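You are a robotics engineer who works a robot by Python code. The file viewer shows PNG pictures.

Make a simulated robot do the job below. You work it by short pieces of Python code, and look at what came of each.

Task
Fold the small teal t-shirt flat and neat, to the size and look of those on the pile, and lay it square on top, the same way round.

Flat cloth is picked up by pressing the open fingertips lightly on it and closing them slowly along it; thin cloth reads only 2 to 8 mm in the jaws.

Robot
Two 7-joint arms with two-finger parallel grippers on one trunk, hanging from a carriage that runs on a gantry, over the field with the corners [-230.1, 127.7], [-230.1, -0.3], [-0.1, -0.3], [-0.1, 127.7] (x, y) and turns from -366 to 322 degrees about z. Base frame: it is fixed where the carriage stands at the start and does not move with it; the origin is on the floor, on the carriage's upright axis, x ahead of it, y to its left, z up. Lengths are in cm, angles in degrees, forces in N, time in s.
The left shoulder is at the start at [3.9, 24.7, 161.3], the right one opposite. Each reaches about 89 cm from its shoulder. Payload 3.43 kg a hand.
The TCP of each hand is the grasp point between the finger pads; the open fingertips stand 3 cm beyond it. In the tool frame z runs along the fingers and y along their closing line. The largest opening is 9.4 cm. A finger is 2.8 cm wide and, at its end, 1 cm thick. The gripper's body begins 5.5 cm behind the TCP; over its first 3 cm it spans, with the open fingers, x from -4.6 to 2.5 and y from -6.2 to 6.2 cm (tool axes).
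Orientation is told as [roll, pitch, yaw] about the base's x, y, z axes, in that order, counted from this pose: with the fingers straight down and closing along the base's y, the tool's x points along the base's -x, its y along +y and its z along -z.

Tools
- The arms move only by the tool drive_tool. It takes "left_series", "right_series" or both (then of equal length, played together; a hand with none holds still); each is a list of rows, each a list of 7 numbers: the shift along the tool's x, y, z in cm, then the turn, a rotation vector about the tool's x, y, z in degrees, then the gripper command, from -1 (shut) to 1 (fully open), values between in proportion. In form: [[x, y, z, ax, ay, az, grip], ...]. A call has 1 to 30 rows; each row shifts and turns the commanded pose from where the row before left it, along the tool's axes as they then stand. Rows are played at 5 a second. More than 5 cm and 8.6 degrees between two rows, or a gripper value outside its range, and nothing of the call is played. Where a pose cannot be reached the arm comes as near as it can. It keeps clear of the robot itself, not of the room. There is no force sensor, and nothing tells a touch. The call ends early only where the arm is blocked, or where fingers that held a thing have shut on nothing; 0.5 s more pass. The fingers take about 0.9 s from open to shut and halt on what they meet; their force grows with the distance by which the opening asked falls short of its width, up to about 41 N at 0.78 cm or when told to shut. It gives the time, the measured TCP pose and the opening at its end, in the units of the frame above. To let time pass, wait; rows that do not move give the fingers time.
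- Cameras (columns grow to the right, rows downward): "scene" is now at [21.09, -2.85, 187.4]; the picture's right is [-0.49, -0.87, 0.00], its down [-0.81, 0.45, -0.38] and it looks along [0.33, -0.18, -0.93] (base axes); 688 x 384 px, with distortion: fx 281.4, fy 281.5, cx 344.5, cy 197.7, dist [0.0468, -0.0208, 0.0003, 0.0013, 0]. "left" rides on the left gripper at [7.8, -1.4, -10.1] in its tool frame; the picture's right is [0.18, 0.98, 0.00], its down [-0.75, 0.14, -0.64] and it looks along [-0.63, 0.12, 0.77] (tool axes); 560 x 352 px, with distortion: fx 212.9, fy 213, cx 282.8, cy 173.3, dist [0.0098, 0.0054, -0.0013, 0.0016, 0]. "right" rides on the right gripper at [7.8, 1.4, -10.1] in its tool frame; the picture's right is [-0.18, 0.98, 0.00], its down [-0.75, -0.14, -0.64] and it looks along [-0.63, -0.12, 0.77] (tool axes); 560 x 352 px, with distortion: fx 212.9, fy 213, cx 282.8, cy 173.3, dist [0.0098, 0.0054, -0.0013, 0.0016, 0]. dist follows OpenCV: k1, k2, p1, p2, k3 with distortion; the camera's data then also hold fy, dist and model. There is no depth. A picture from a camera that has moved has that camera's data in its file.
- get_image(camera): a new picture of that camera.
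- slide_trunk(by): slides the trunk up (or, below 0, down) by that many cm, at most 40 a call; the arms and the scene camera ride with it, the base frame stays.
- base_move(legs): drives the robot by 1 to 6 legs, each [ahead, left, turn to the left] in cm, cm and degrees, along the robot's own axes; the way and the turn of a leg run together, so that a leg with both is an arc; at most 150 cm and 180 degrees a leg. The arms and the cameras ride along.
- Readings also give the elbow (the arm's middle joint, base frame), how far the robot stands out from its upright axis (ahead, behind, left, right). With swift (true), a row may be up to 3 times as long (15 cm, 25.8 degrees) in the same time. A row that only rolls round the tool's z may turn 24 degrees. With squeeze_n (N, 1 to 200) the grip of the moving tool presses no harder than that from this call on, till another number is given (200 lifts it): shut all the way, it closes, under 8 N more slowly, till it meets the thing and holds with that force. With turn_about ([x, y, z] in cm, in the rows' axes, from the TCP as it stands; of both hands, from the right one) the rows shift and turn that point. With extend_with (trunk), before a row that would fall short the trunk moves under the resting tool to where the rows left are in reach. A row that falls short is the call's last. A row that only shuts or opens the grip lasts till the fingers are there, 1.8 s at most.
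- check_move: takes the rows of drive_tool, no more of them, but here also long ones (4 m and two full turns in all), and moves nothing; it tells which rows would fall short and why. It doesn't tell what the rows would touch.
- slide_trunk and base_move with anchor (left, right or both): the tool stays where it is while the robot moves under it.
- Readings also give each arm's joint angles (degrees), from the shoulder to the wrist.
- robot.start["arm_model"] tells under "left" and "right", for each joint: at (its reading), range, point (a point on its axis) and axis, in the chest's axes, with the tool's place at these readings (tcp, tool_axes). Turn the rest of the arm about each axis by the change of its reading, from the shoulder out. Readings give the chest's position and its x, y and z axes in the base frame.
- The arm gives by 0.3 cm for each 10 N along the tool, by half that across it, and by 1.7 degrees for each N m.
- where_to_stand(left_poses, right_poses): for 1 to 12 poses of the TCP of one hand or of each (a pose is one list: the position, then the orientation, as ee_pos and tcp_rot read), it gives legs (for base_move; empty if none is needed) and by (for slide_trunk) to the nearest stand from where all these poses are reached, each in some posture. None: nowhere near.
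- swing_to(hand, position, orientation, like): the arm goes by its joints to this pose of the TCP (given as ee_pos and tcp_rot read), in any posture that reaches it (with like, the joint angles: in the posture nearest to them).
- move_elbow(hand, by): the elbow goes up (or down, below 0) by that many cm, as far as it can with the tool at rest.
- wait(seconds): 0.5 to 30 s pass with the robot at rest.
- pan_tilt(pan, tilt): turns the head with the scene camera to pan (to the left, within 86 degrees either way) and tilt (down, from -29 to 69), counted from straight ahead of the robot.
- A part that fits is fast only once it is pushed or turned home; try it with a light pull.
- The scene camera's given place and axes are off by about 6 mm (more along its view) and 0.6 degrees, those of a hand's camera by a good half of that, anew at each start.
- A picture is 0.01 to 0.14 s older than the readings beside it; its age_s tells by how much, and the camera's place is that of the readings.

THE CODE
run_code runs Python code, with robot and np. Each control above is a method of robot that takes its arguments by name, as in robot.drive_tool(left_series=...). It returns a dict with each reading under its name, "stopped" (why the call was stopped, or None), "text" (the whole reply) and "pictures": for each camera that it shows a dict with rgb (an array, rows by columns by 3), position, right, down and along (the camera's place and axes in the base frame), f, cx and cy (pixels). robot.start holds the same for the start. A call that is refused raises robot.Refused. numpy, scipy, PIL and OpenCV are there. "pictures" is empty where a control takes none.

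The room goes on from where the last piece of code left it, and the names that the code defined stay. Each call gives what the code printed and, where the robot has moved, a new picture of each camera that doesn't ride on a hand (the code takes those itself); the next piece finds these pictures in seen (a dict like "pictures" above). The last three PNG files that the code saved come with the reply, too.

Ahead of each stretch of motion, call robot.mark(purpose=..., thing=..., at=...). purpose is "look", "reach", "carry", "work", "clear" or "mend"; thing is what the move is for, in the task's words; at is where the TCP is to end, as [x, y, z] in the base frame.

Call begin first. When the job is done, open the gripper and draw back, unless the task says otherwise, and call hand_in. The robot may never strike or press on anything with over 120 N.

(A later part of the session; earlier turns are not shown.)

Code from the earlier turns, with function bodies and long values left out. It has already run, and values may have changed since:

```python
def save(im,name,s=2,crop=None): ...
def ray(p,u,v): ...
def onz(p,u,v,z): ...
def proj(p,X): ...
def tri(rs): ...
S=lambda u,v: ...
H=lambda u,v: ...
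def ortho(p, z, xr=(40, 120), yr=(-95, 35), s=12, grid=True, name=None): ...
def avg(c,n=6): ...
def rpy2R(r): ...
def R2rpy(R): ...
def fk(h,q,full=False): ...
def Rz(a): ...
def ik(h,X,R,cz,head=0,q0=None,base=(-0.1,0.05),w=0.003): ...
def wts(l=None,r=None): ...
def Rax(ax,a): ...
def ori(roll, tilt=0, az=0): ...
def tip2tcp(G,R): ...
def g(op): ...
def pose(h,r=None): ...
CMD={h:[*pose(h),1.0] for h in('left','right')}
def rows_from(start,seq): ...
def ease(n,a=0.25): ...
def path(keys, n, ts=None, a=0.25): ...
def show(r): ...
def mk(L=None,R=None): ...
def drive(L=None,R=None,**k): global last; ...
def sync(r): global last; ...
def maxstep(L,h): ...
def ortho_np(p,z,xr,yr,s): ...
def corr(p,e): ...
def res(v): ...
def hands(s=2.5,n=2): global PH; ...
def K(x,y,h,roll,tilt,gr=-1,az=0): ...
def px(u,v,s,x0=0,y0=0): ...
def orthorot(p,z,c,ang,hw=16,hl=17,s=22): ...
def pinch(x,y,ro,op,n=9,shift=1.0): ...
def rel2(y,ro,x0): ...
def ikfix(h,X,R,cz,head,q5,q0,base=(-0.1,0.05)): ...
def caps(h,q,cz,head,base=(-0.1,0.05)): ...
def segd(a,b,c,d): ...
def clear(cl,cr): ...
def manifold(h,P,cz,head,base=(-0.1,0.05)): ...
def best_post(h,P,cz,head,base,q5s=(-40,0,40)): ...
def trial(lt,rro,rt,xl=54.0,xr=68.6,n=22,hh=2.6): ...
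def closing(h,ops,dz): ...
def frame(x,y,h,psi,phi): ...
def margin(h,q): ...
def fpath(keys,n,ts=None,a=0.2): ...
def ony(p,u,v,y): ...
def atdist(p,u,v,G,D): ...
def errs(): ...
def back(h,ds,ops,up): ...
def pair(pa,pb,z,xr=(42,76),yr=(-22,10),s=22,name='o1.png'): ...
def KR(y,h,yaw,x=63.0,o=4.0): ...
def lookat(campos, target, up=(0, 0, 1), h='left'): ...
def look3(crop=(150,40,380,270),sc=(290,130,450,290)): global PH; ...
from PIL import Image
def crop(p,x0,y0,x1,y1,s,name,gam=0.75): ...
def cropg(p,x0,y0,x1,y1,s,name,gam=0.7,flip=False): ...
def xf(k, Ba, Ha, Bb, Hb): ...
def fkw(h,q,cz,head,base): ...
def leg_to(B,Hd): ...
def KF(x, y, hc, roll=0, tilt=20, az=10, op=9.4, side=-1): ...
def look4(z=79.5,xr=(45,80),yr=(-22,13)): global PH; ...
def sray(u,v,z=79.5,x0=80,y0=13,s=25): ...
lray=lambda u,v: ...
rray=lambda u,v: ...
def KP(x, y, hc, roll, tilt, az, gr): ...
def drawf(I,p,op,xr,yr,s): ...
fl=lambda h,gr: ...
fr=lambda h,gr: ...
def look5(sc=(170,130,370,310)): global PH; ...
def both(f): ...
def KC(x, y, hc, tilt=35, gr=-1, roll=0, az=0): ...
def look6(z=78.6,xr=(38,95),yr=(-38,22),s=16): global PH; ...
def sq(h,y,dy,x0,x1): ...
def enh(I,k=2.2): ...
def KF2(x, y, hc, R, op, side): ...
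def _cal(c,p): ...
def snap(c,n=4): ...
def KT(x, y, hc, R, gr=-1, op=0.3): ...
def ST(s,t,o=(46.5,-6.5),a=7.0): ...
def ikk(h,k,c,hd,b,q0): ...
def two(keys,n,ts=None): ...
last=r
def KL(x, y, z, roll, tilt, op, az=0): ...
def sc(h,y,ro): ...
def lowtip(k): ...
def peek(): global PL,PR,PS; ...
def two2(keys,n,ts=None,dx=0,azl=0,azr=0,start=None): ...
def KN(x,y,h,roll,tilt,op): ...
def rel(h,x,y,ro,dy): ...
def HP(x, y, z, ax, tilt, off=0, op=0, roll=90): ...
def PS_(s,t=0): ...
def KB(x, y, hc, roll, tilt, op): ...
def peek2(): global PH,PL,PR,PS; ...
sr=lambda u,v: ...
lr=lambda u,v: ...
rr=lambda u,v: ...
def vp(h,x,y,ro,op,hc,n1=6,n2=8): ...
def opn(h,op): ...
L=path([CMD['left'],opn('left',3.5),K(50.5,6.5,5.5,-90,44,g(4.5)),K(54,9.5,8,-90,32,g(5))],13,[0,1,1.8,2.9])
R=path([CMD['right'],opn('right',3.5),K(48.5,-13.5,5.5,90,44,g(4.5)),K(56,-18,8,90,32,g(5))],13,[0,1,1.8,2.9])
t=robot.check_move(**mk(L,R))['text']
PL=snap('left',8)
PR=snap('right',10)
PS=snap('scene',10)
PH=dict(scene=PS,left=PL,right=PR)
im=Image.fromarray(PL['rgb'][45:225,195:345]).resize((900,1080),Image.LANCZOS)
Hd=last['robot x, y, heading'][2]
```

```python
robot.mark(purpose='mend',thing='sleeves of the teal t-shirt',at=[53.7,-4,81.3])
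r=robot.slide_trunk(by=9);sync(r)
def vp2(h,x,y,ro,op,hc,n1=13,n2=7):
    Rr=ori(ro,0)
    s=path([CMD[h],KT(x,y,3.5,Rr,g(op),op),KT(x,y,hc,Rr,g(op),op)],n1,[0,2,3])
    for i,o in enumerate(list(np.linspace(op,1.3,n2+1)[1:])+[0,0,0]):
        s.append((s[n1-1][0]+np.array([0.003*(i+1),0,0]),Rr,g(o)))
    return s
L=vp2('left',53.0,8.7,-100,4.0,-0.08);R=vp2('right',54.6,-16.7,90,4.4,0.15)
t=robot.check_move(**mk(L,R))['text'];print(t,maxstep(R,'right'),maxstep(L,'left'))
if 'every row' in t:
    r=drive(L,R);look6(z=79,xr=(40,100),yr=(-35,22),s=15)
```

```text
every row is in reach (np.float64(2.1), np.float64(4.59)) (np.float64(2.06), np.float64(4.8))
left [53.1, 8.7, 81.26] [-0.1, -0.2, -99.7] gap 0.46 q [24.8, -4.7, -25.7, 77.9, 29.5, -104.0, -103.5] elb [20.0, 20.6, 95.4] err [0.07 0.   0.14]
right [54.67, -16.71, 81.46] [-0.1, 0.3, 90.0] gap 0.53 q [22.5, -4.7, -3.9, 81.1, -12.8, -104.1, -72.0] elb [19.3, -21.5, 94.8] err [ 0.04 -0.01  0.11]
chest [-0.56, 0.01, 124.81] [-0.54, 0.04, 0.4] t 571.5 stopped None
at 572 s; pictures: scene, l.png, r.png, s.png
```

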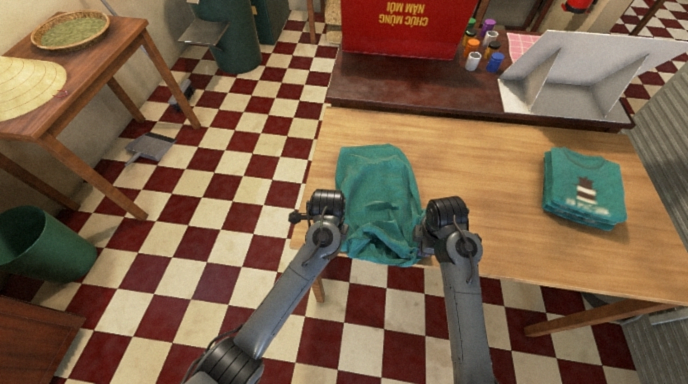

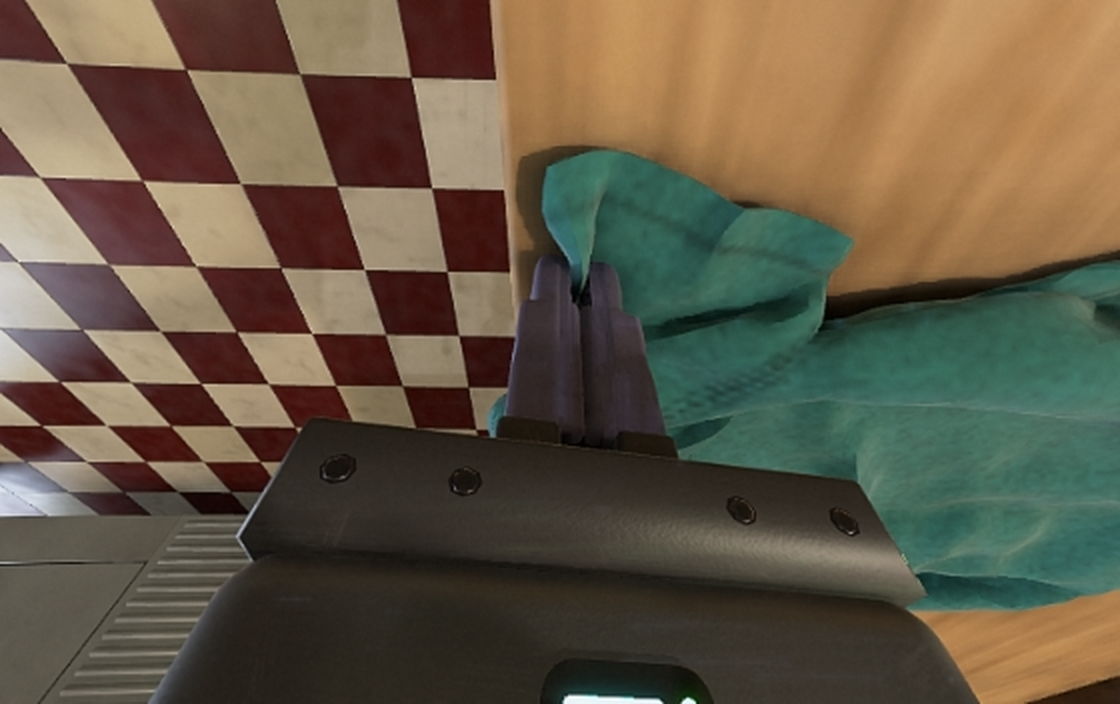

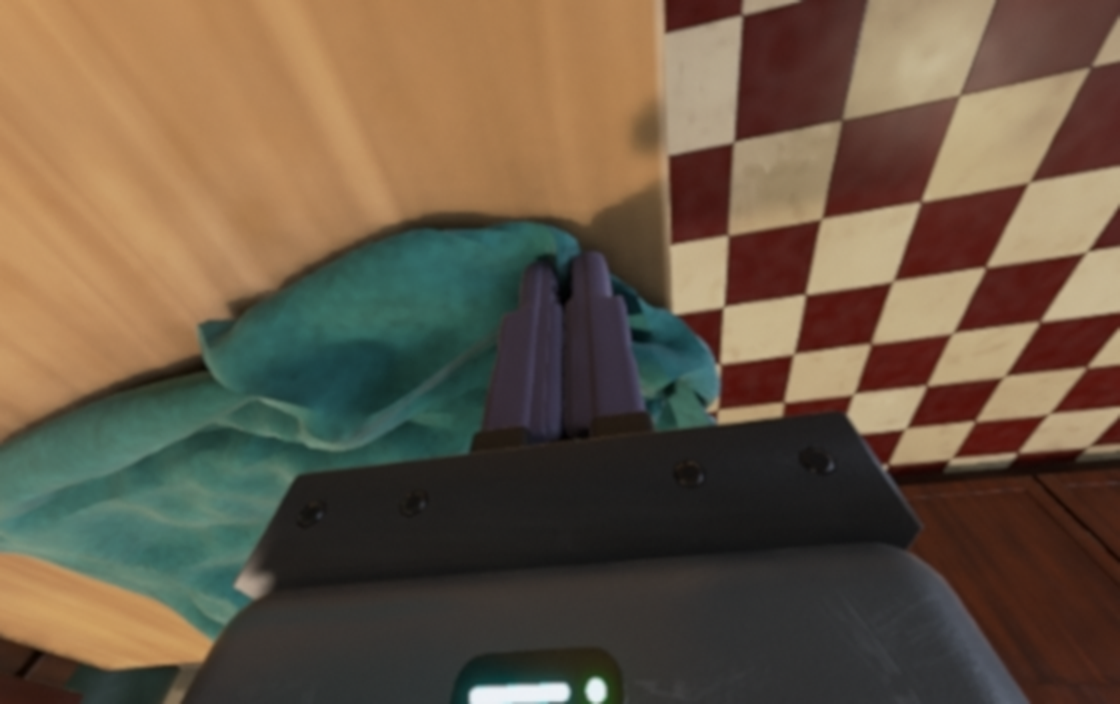

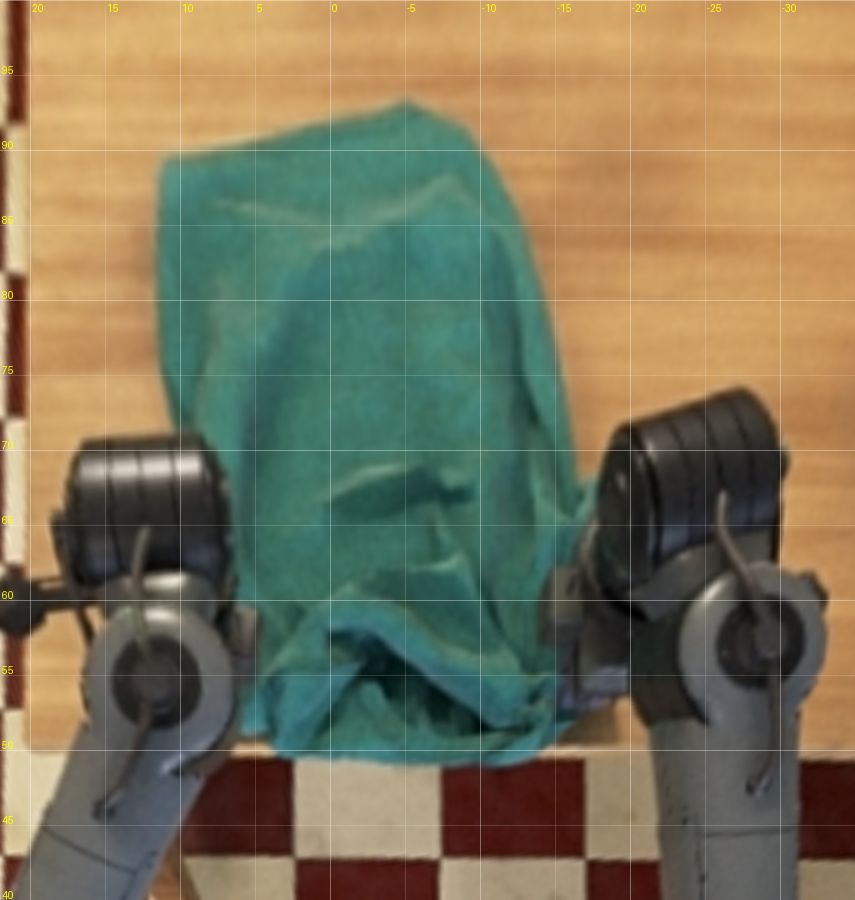

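```python
robot.mark(purpose='mend',thing='teal t-shirt',at=[58,-4,104])
L=path([CMD['left'],K(53.8,9.6,5,-96,10),K(60,11.3,24,-90,42)],14,[0,1,3.3])
R=path([CMD['right'],K(54.8,-17.4,5,90,10),K(60,-18.7,24,90,42)],14,[0,1,3.3])
t=robot.check_move(**mk(L,R))['text'];print(t,maxstep(R,'right'),maxstep(L,'left'))
if 'every row' in t:
    r=drive(L,R);look6()
    cropg(PH['scene'],270,90,490,280,5,'s.png',0.7)
```

```text
every row is in reach (np.float64(2.7), np.float64(4.07)) (np.float64(2.71), np.float64(4.14))
left [58.02, 11.27, 104.51] [41.8, 0.0, -89.9] gap 0.46 q [34.4, 12.8, -39.9, 110.0, 39.4, -97.8, -87.9] elb [24.2, 30.3, 98.5] err [ 0.03 -0.03  0.08]
right [57.96, -18.68, 104.45] [-42.0, 0.3, 89.9] gap 0.49 q [22.1, 1.3, -6.6, 115.4, -15.6, -95.7, -67.8] elb [19.1, -24.9, 94.6] err [-0.03  0.02  0.02]
chest [-0.59, 0.01, 124.81] [-0.54, 0.03, 0.4] t 575.0 stopped None
at 576 s; pictures: scene, l.png, r.png, s.png
```

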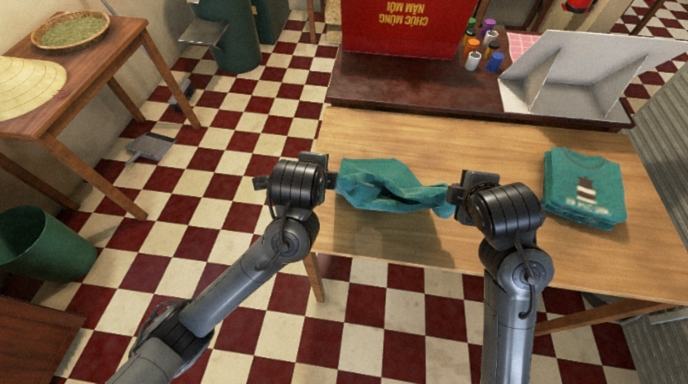

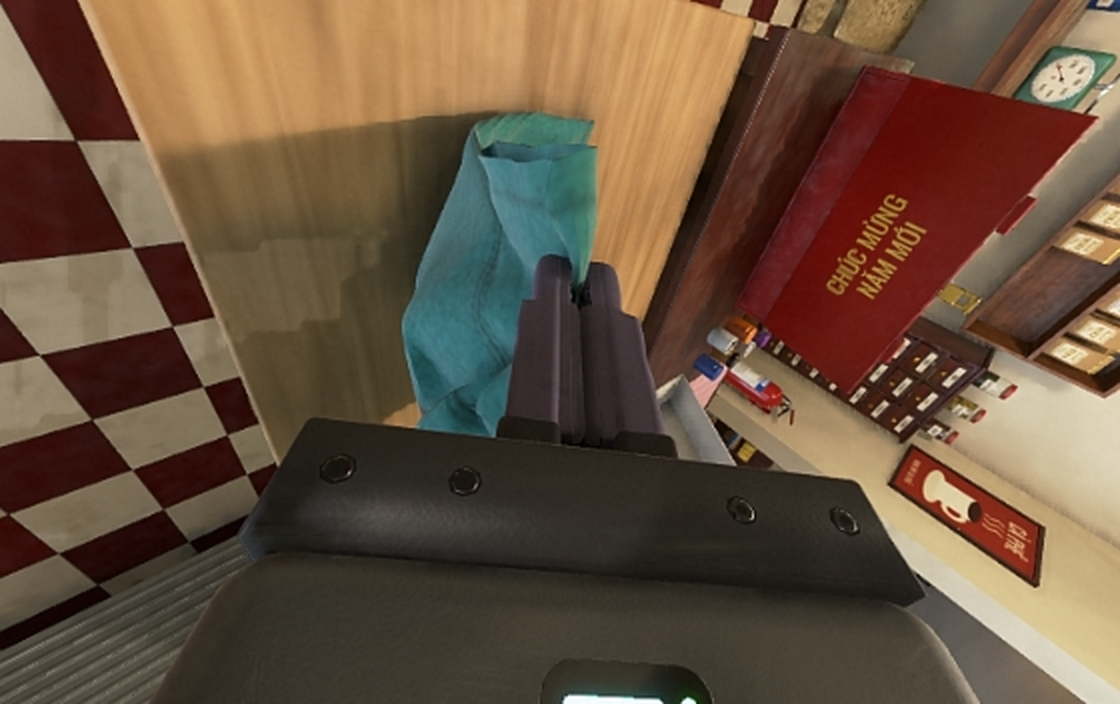

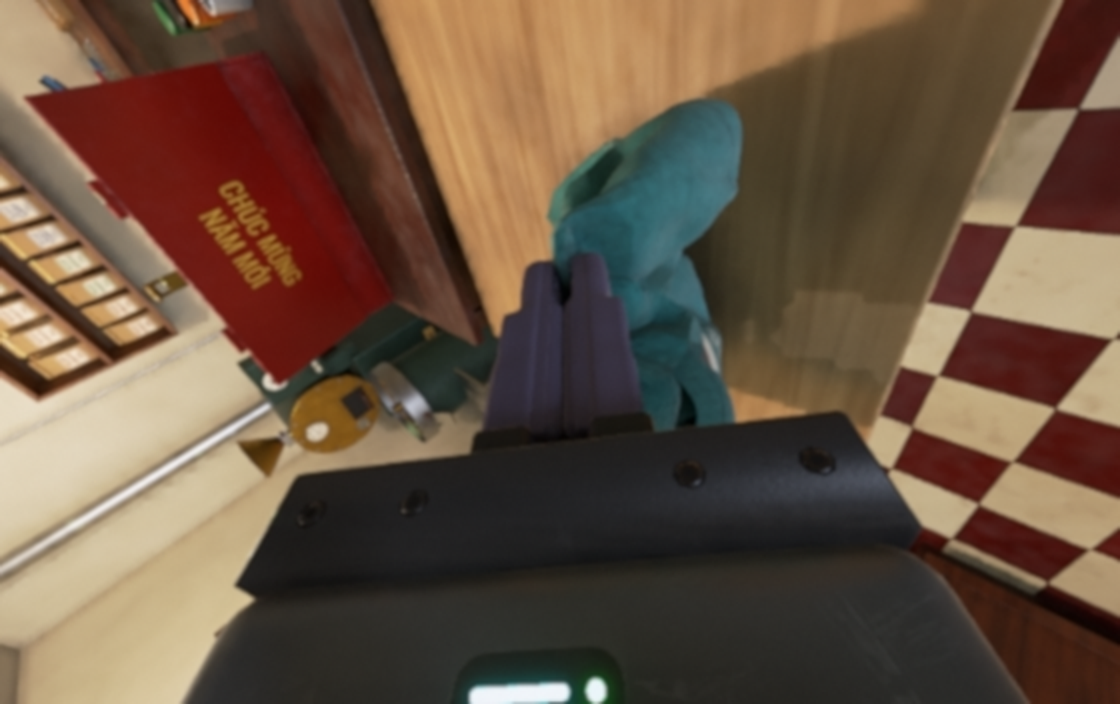

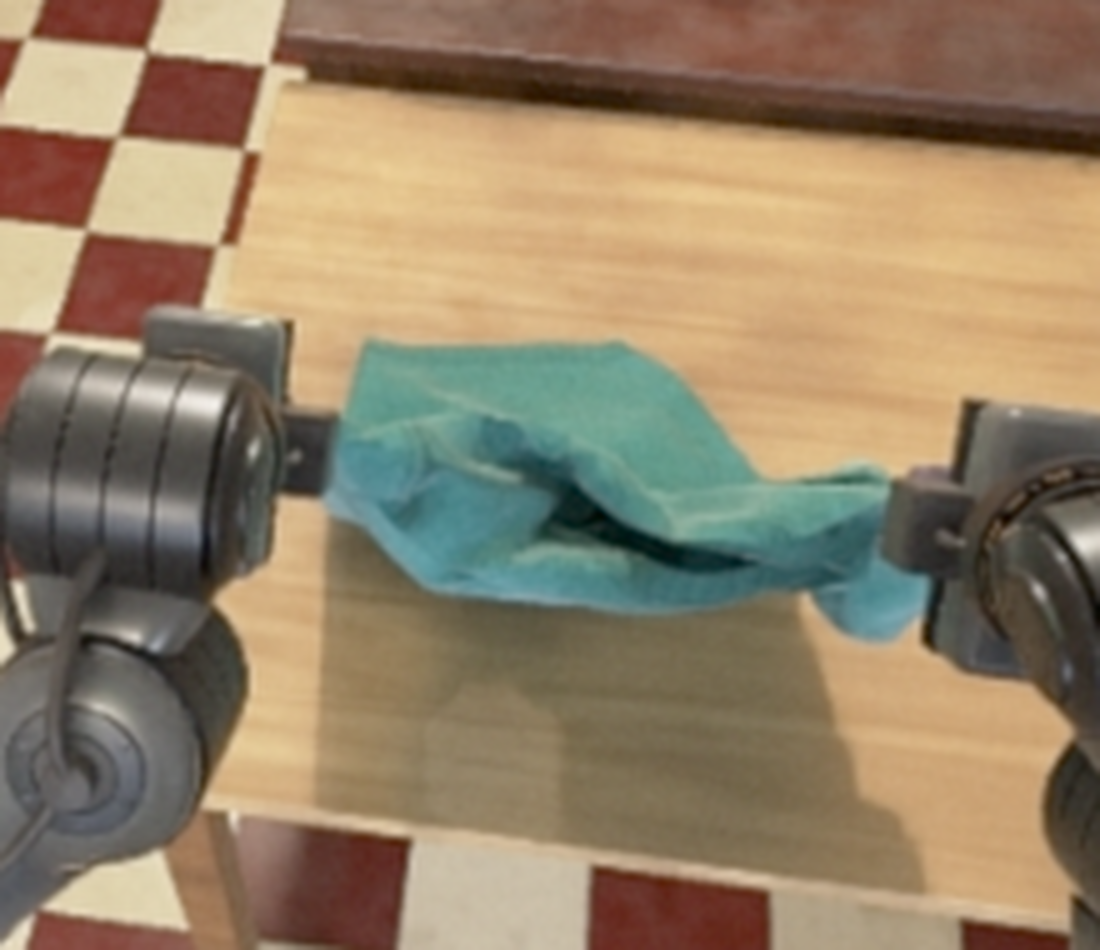

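```python
robot.mark(purpose='mend',thing='teal t-shirt',at=[69,-4,127])
L=path([CMD['left'],K(64,12.6,37,-90,56),K(72,13.1,48,-90,66)],15,[0,1,2])
R=path([CMD['right'],K(64,-20.1,37,90,56),K(72,-20.6,48,90,66)],15,[0,1,2])
t=robot.check_move(**mk(L,R))['text'];print(t,maxstep(R,'right'),maxstep(L,'left'))
if 'every row' in t:
    r=drive(L,R);look6()
    cropg(PH['scene'],270,0,530,240,4.4,'s.png',0.7)
```

```text
every row is in reach (np.float64(2.22), np.float64(2.31)) (np.float64(2.22), np.float64(2.31))
left [69.27, 13.1, 127.43] [66.0, 0.2, -89.7] gap 0.46 q [55.2, 2.1, -25.9, 95.7, 31.2, -84.3, -95.5] elb [32.8, 24.6, 107.8] err [ 0.01 -0.    0.01]
right [69.26, -20.52, 127.46] [-66.0, 0.1, 90.0] gap 0.49 q [50.8, 3.2, -5.3, 100.0, -15.5, -84.3, -68.6] elb [31.7, -26.1, 105.9] err [0.   0.08 0.04]
chest [-0.6, 0.01, 124.88] [-0.54, 0.04, 0.4] t 579.3 stopped None
at 581 s; pictures: scene, l.png, r.png, s.png
```

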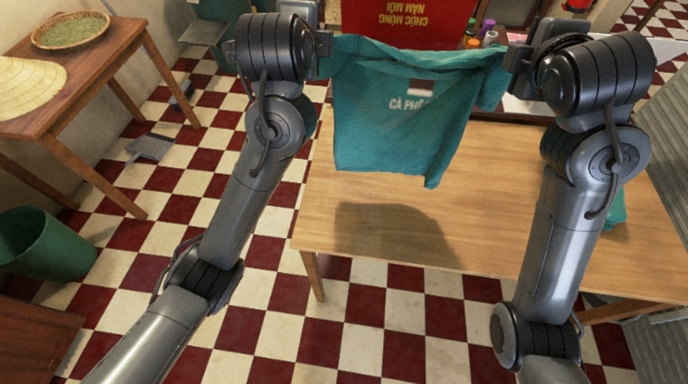

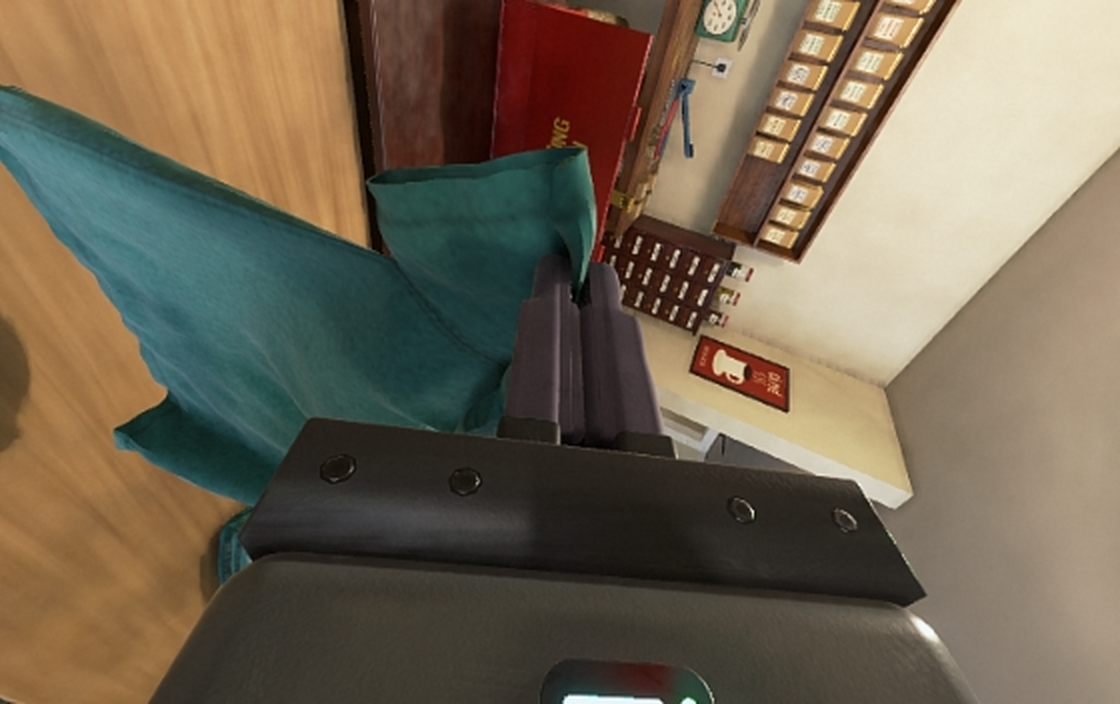

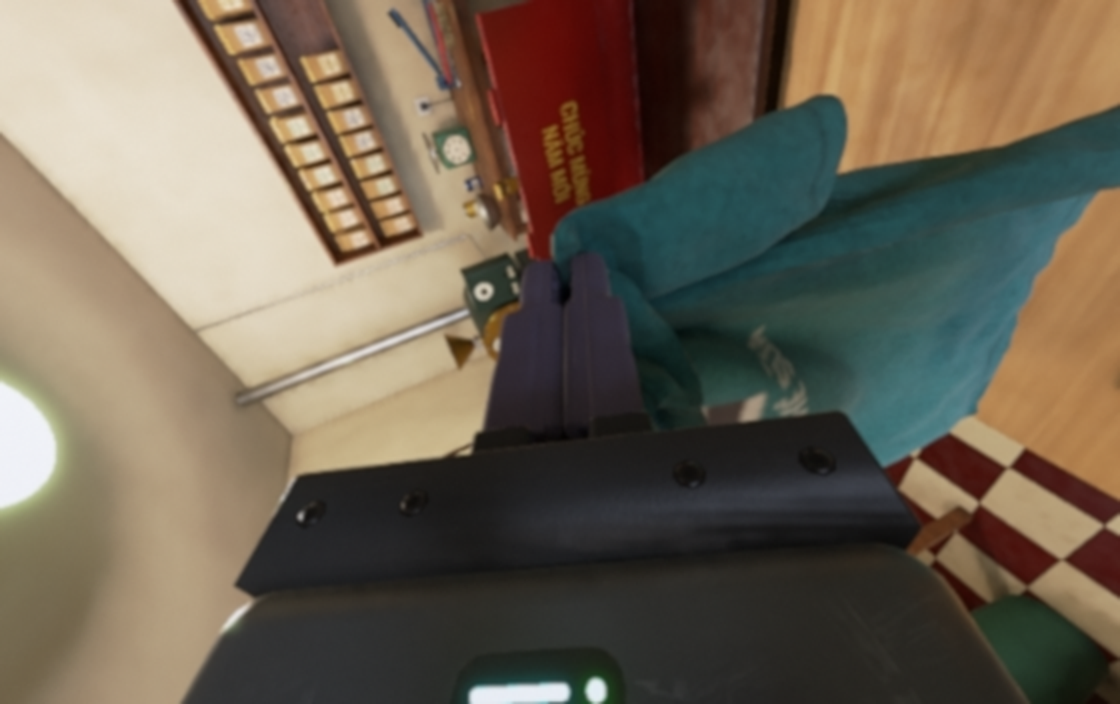

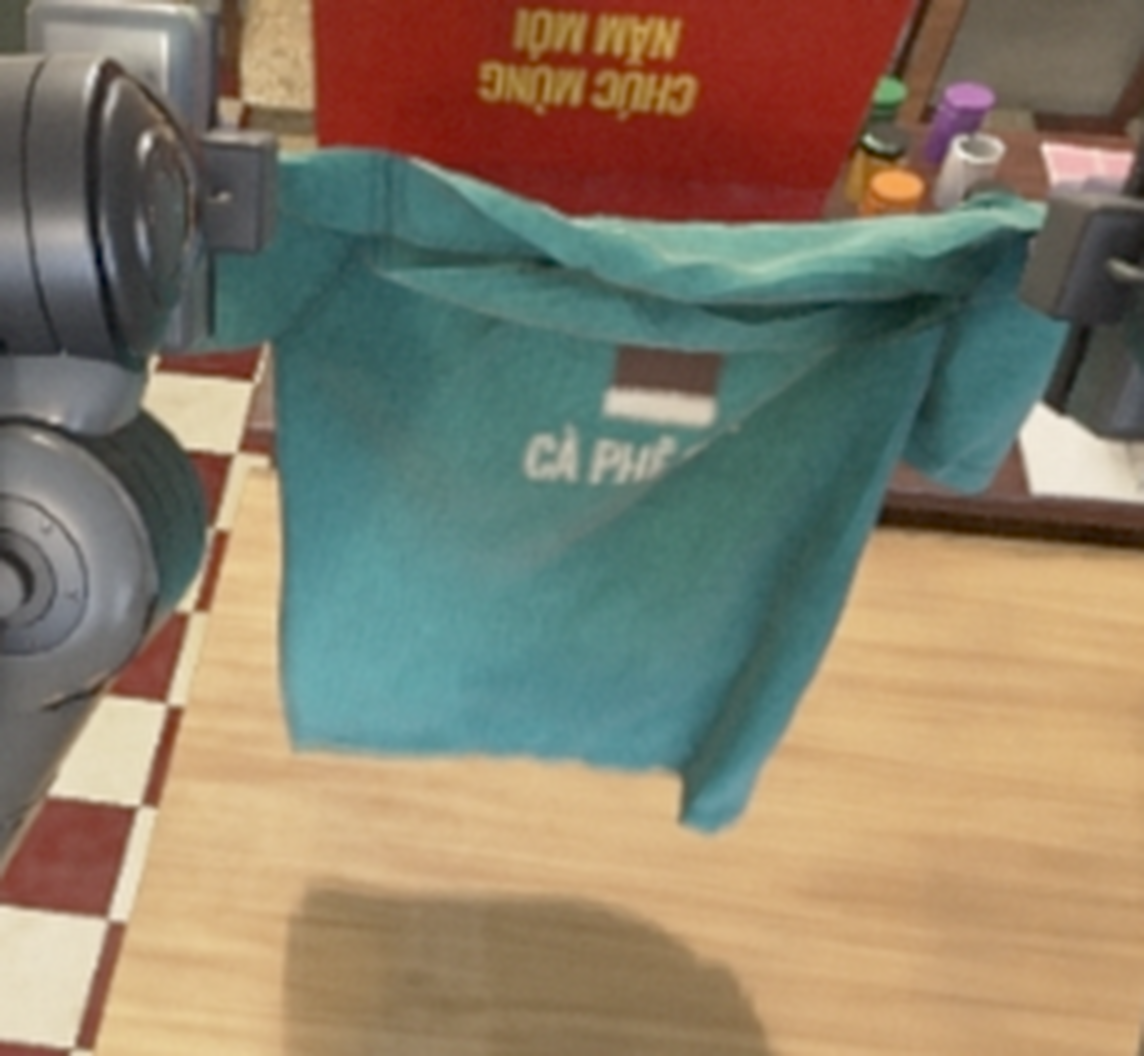

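```python
S_=PH['scene']
print('hemL',tri([ray(S_,270+295/4.4,748/4.4),ray(PH['right'],975/2,415/2)]))
print('hemRtip',tri([ray(S_,270+683/4.4,820/4.4),ray(PH['left'],115/2,432/2)]))
print('hemRnotch',tri([ray(S_,270+683/4.4,772/4.4),ray(PH['left'],167/2,395/2)]))
print('cuffR',tri([ray(S_,270+975/4.4,490/4.4),ray(PH['right'],835/2,98/2)]))
```

```text
hemL (array([71.24230724,  9.69028926, 89.06284562]), [0.0, 0.0])
hemRtip (array([ 68.18289706, -15.01394167,  90.20350372]), [0.01, 0.01])
hemRnotch (array([ 72.90016027, -15.37504113,  88.88491943]), [0.02, 0.02])
cuffR (array([ 73.36777596, -23.18902015, 112.54685309]), [0.2, 0.2])
at 581 s; pictures: none, as the robot has not moved
```

```python
ks=[(84,44,74,-3.5),(90,39.5,78,-5.5),(88,35,76,-2),(82,29.5,70,1),(71,20,60,1),(59,11,52,0.5),(50,5,50,0.5)]
ts=[0,1.3,2.2,2.9,3.8,5.1,6.5,7.6]
L=path([CMD['left']]+[K(x,13.6+dy,h,-90,t) for x,h,t,dy in ks],30,ts,0.12)
R=path([CMD['right']]+[K(x,-21.1+dy,h,90,t) for x,h,t,dy in ks],30,ts,0.12)
robot.mark(purpose='mend',thing='teal t-shirt',at=[48,-3.2,85])
t=robot.check_move(**mk(L,R))['text'];print(t,maxstep(R,'right'),maxstep(L,'left'))
if 'every row' in t:
    r=drive(L,R);look6(z=79,xr=(38,100),yr=(-35,22),s=15)
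```

```text
every row is in reach (np.float64(3.12), np.float64(2.15)) (np.float64(3.12), np.float64(2.15))
left [47.63, 14.14, 85.21] [49.9, -0.1, -90.1] gap 0.46 q [-7.1, 9.0, -30.9, 116.1, 38.0, -55.1, -98.0] elb [1.8, 28.3, 91.0] err [-0.07  0.04  0.08]
right [47.63, -20.63, 85.23] [-50.1, 0.2, 90.3] gap 0.46 q [-9.8, 22.2, -23.1, 119.8, 17.5, -56.7, -74.6] elb [1.0, -36.3, 92.9] err [-0.07 -0.03  0.1 ]
chest [-0.57, 0.02, 124.78] [-0.54, 0.03, 0.4] t 587.5 stopped None
at 588 s; pictures: scene, l.png, r.png, s.png
```

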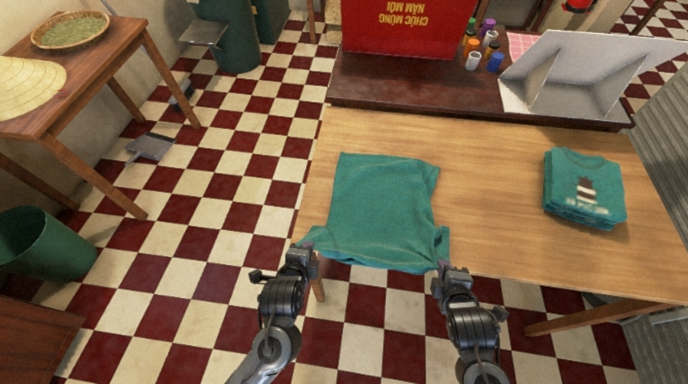

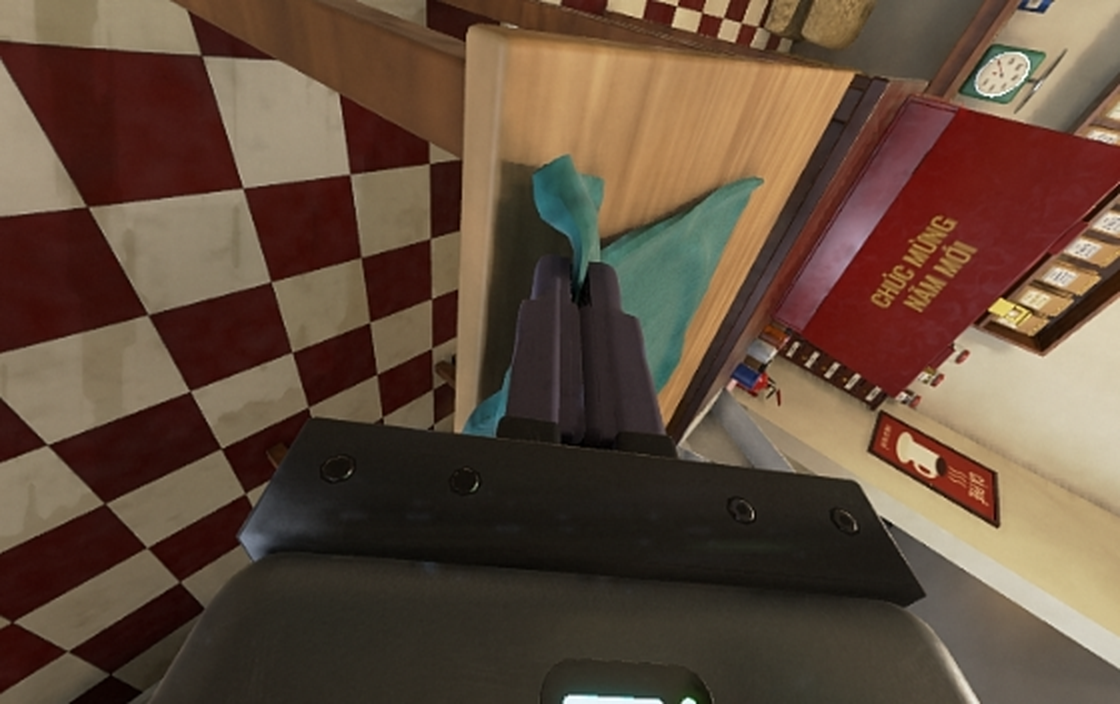

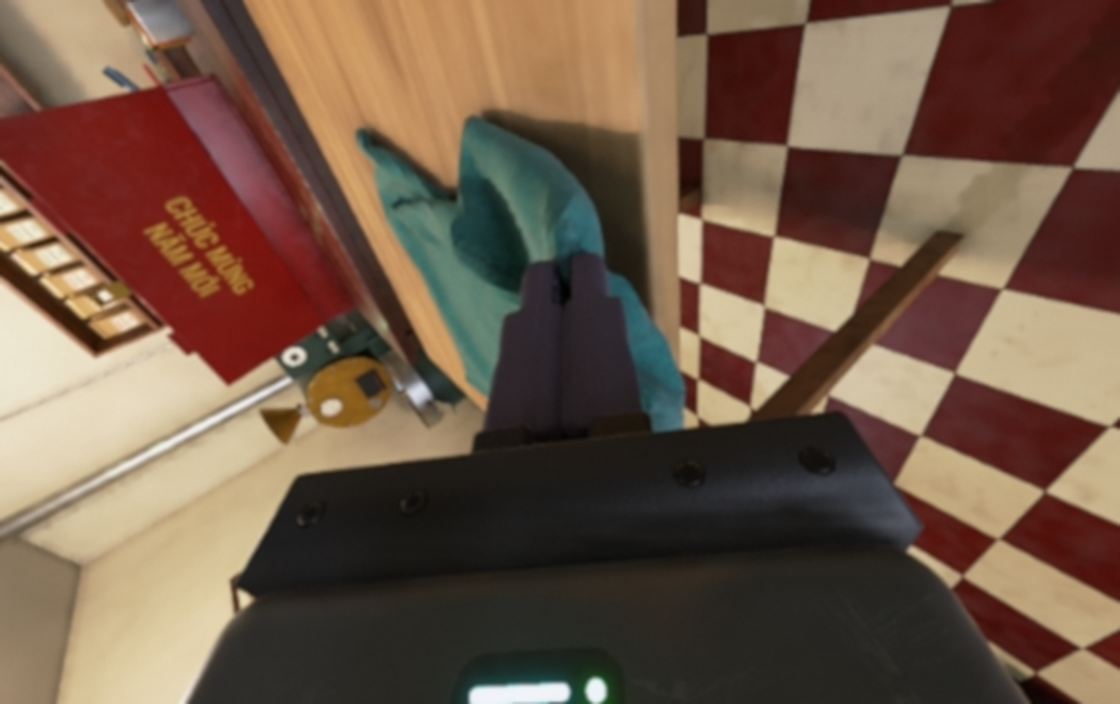

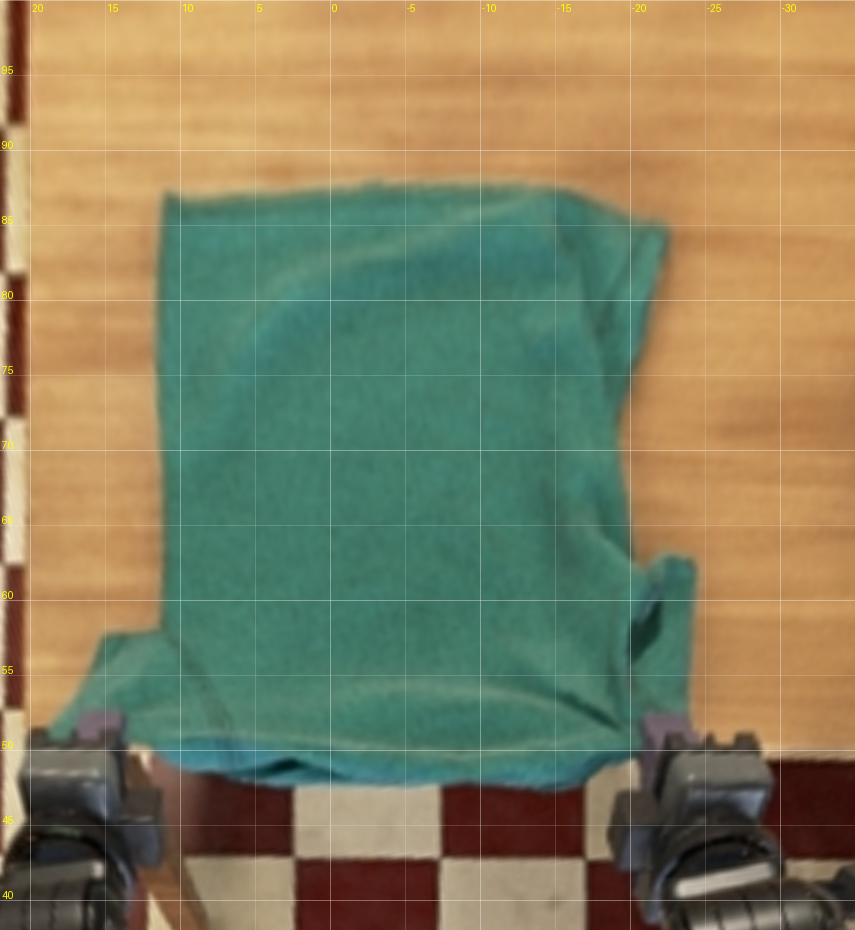

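```python
PL=snap('left',6);PR=snap('right',8);PS=snap('scene',10)
im=Image.fromarray(PR['rgb'][110:225,290:370]).resize((640,920),Image.LANCZOS);enh(im,1.8).save('r.png')
im=Image.fromarray(PS['rgb'][225:290,300:455]).resize((1240,520),Image.LANCZOS);enh(im,2.0).save('s.png')
im=Image.fromarray(PL['rgb'][160:230,215:275]).resize((720,840),Image.LANCZOS);enh(im,1.8).save('l.png')
for u,v in [(342,200),(340,214),(335,185)]:
    o,d=ray(PR,u,v);print([(o+d*(y-o[1])/d[1]).round(1).tolist() for y in (-14,-10,-6)])
for u,v in [(233,216),(238,205)]:
    o,d=ray(PL,u,v);print([(o+d*(y-o[1])/d[1]).round(1).tolist() for y in (6,3,0)])
```

```text
[[47.1, -14.0, 80.2], [49.4, -10.0, 77.4], [51.6, -6.0, 74.5]]
[[46.3, -14.0, 81.6], [48.3, -10.0, 79.1], [50.3, -6.0, 76.6]]
[[48.8, -14.0, 79.1], [51.5, -10.0, 76.0], [54.3, -6.0, 72.8]]
[[47.4, 6.0, 81.1], [49.0, 3.0, 79.4], [50.6, 0.0, 77.7]]
[[48.6, 6.0, 80.5], [50.4, 3.0, 78.6], [52.2, 0.0, 76.8]]
at 588 s; pictures: r.png, s.png, l.png
```

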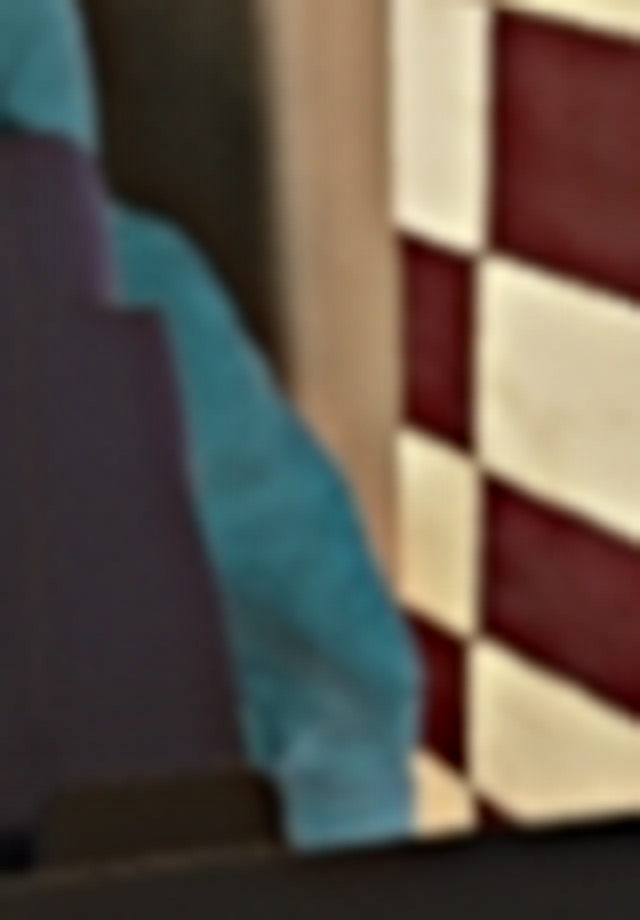

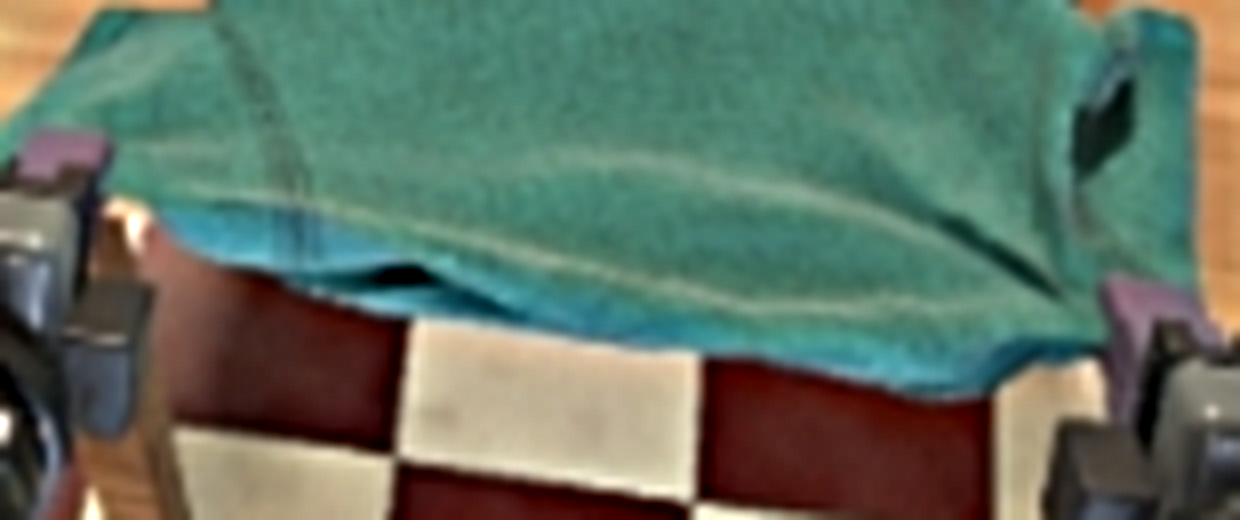

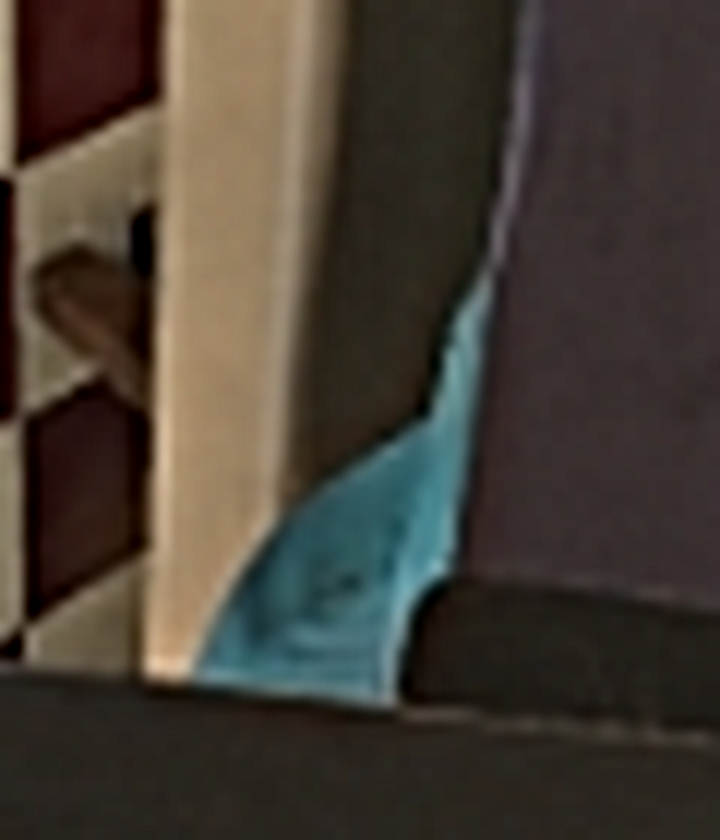

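```python
L=path([CMD['left'],K(46.5,13.2,3.0,-90,58)],7)
R=path([CMD['right'],K(44.5,-19.0,3.0,90,58)],7)
robot.mark(purpose='mend',thing='teal t-shirt',at=[43,-2.9,83])
t=robot.check_move(**mk(L,R))['text'];print(t,maxstep(R,'right'),maxstep(L,'left'))
if 'every row' in t:
    r=drive(L,R);look6(z=79,xr=(35,95),yr=(-35,22),s=16)
```

```text
every row is in reach (np.float64(1.11), np.float64(1.39)) (np.float64(0.78), np.float64(1.39))
left [43.86, 13.24, 82.9] [58.1, 0.1, -90.1] gap 0.46 q [-15.0, 11.8, -35.0, 116.1, 39.1, -38.0, -94.6] elb [-2.9, 29.8, 91.7] err [-0.1   0.04  0.11]
right [41.91, -19.07, 82.89] [-58.1, -0.1, 90.3] gap 0.49 q [-19.5, 24.6, -31.4, 121.6, 33.5, -38.9, -82.0] elb [-4.4, -37.2, 94.2] err [-0.05 -0.07  0.1 ]
chest [-0.59, 0.02, 124.78] [-0.54, 0.04, 0.4] t 589.5 stopped None
at 590 s; pictures: scene, l.png, r.png, s.png
```

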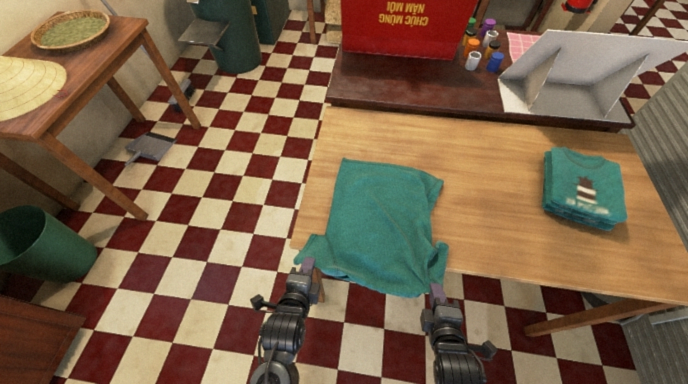

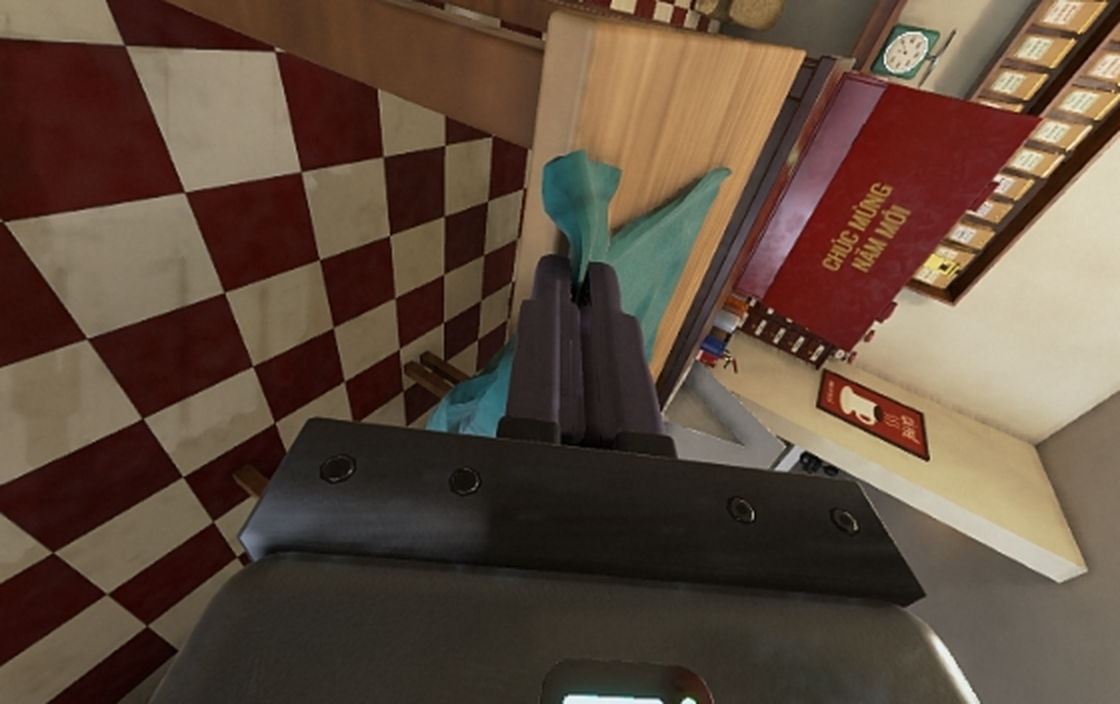

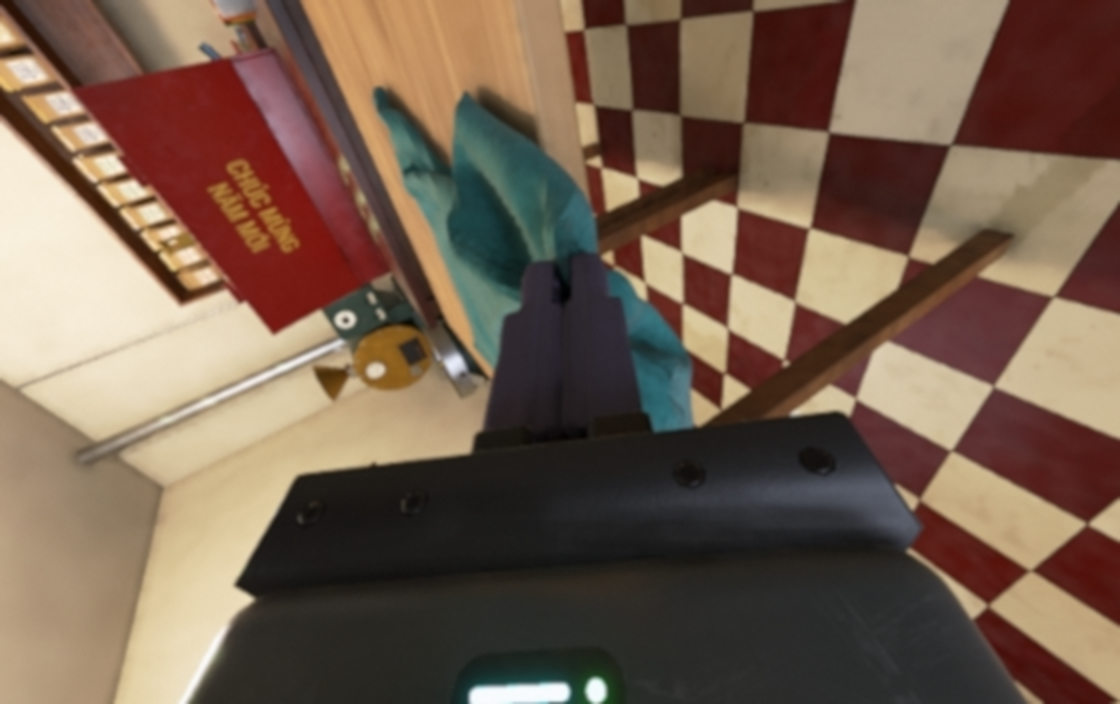

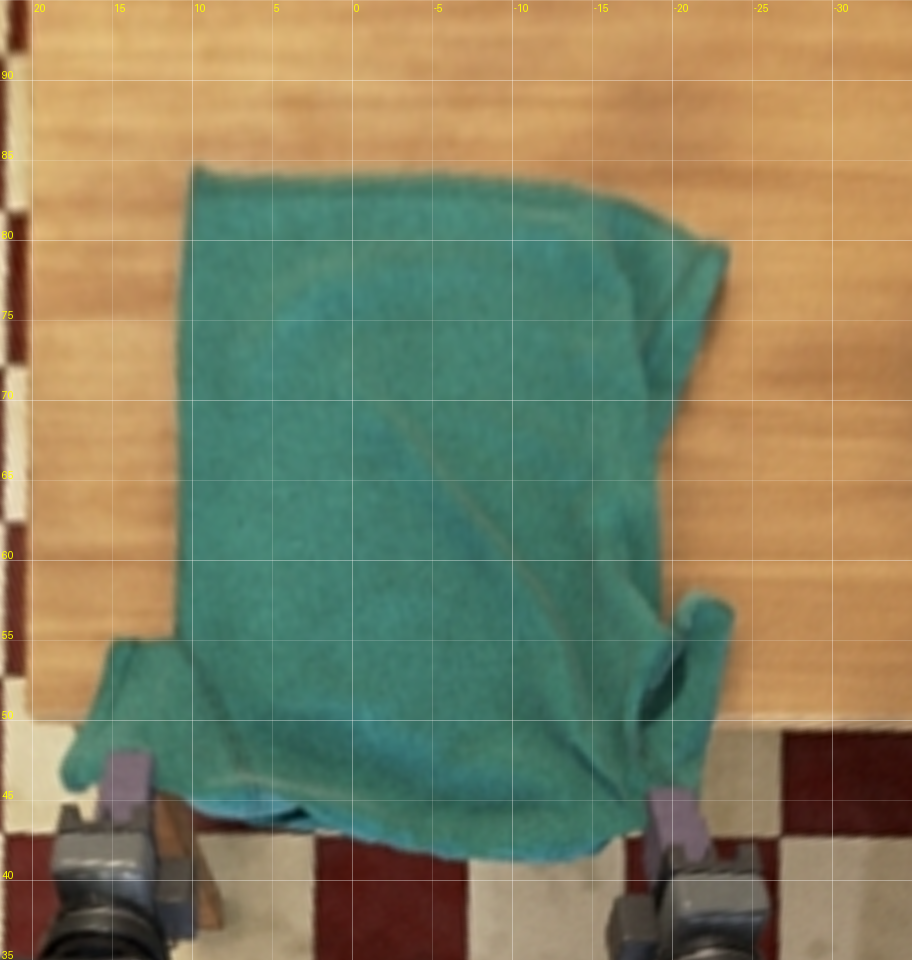

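```python
L=path([CMD['left'],K(51,13.2,2.2,-90,52),K(58,13.4,1.6,-90,42)],13)
R=path([CMD['right'],K(49,-19.0,2.2,90,52),K(56,-19.2,1.6,90,42)],13)
robot.mark(purpose='mend',thing='teal t-shirt',at=[55,-2.9,82])
t=robot.check_move(**mk(L,R))['text'];print(t,maxstep(R,'right'),maxstep(L,'left'))
if 'every row' in t:
    r=drive(L,R);look6(z=79,xr=(38,100),yr=(-35,22),s=16)
```

```text
every row is in reach (np.float64(1.46), np.float64(1.91)) (np.float64(1.46), np.float64(1.91))
left [55.94, 13.46, 82.11] [41.9, 0.2, -90.2] gap 0.46 q [6.1, 2.1, -23.8, 97.8, 25.5, -61.2, -92.3] elb [9.7, 24.7, 91.4] err [-0.05  0.06  0.08]
right [53.85, -19.22, 82.11] [-42.1, 0.2, 90.2] gap 0.46 q [1.6, 13.8, -19.4, 105.0, 5.9, -62.7, -71.8] elb [7.4, -31.6, 91.8] err [-0.14 -0.02  0.08]
chest [-0.59, 0.01, 124.83] [-0.54, 0.03, 0.4] t 593.0 stopped None
at 593 s; pictures: scene, l.png, r.png, s.png
```

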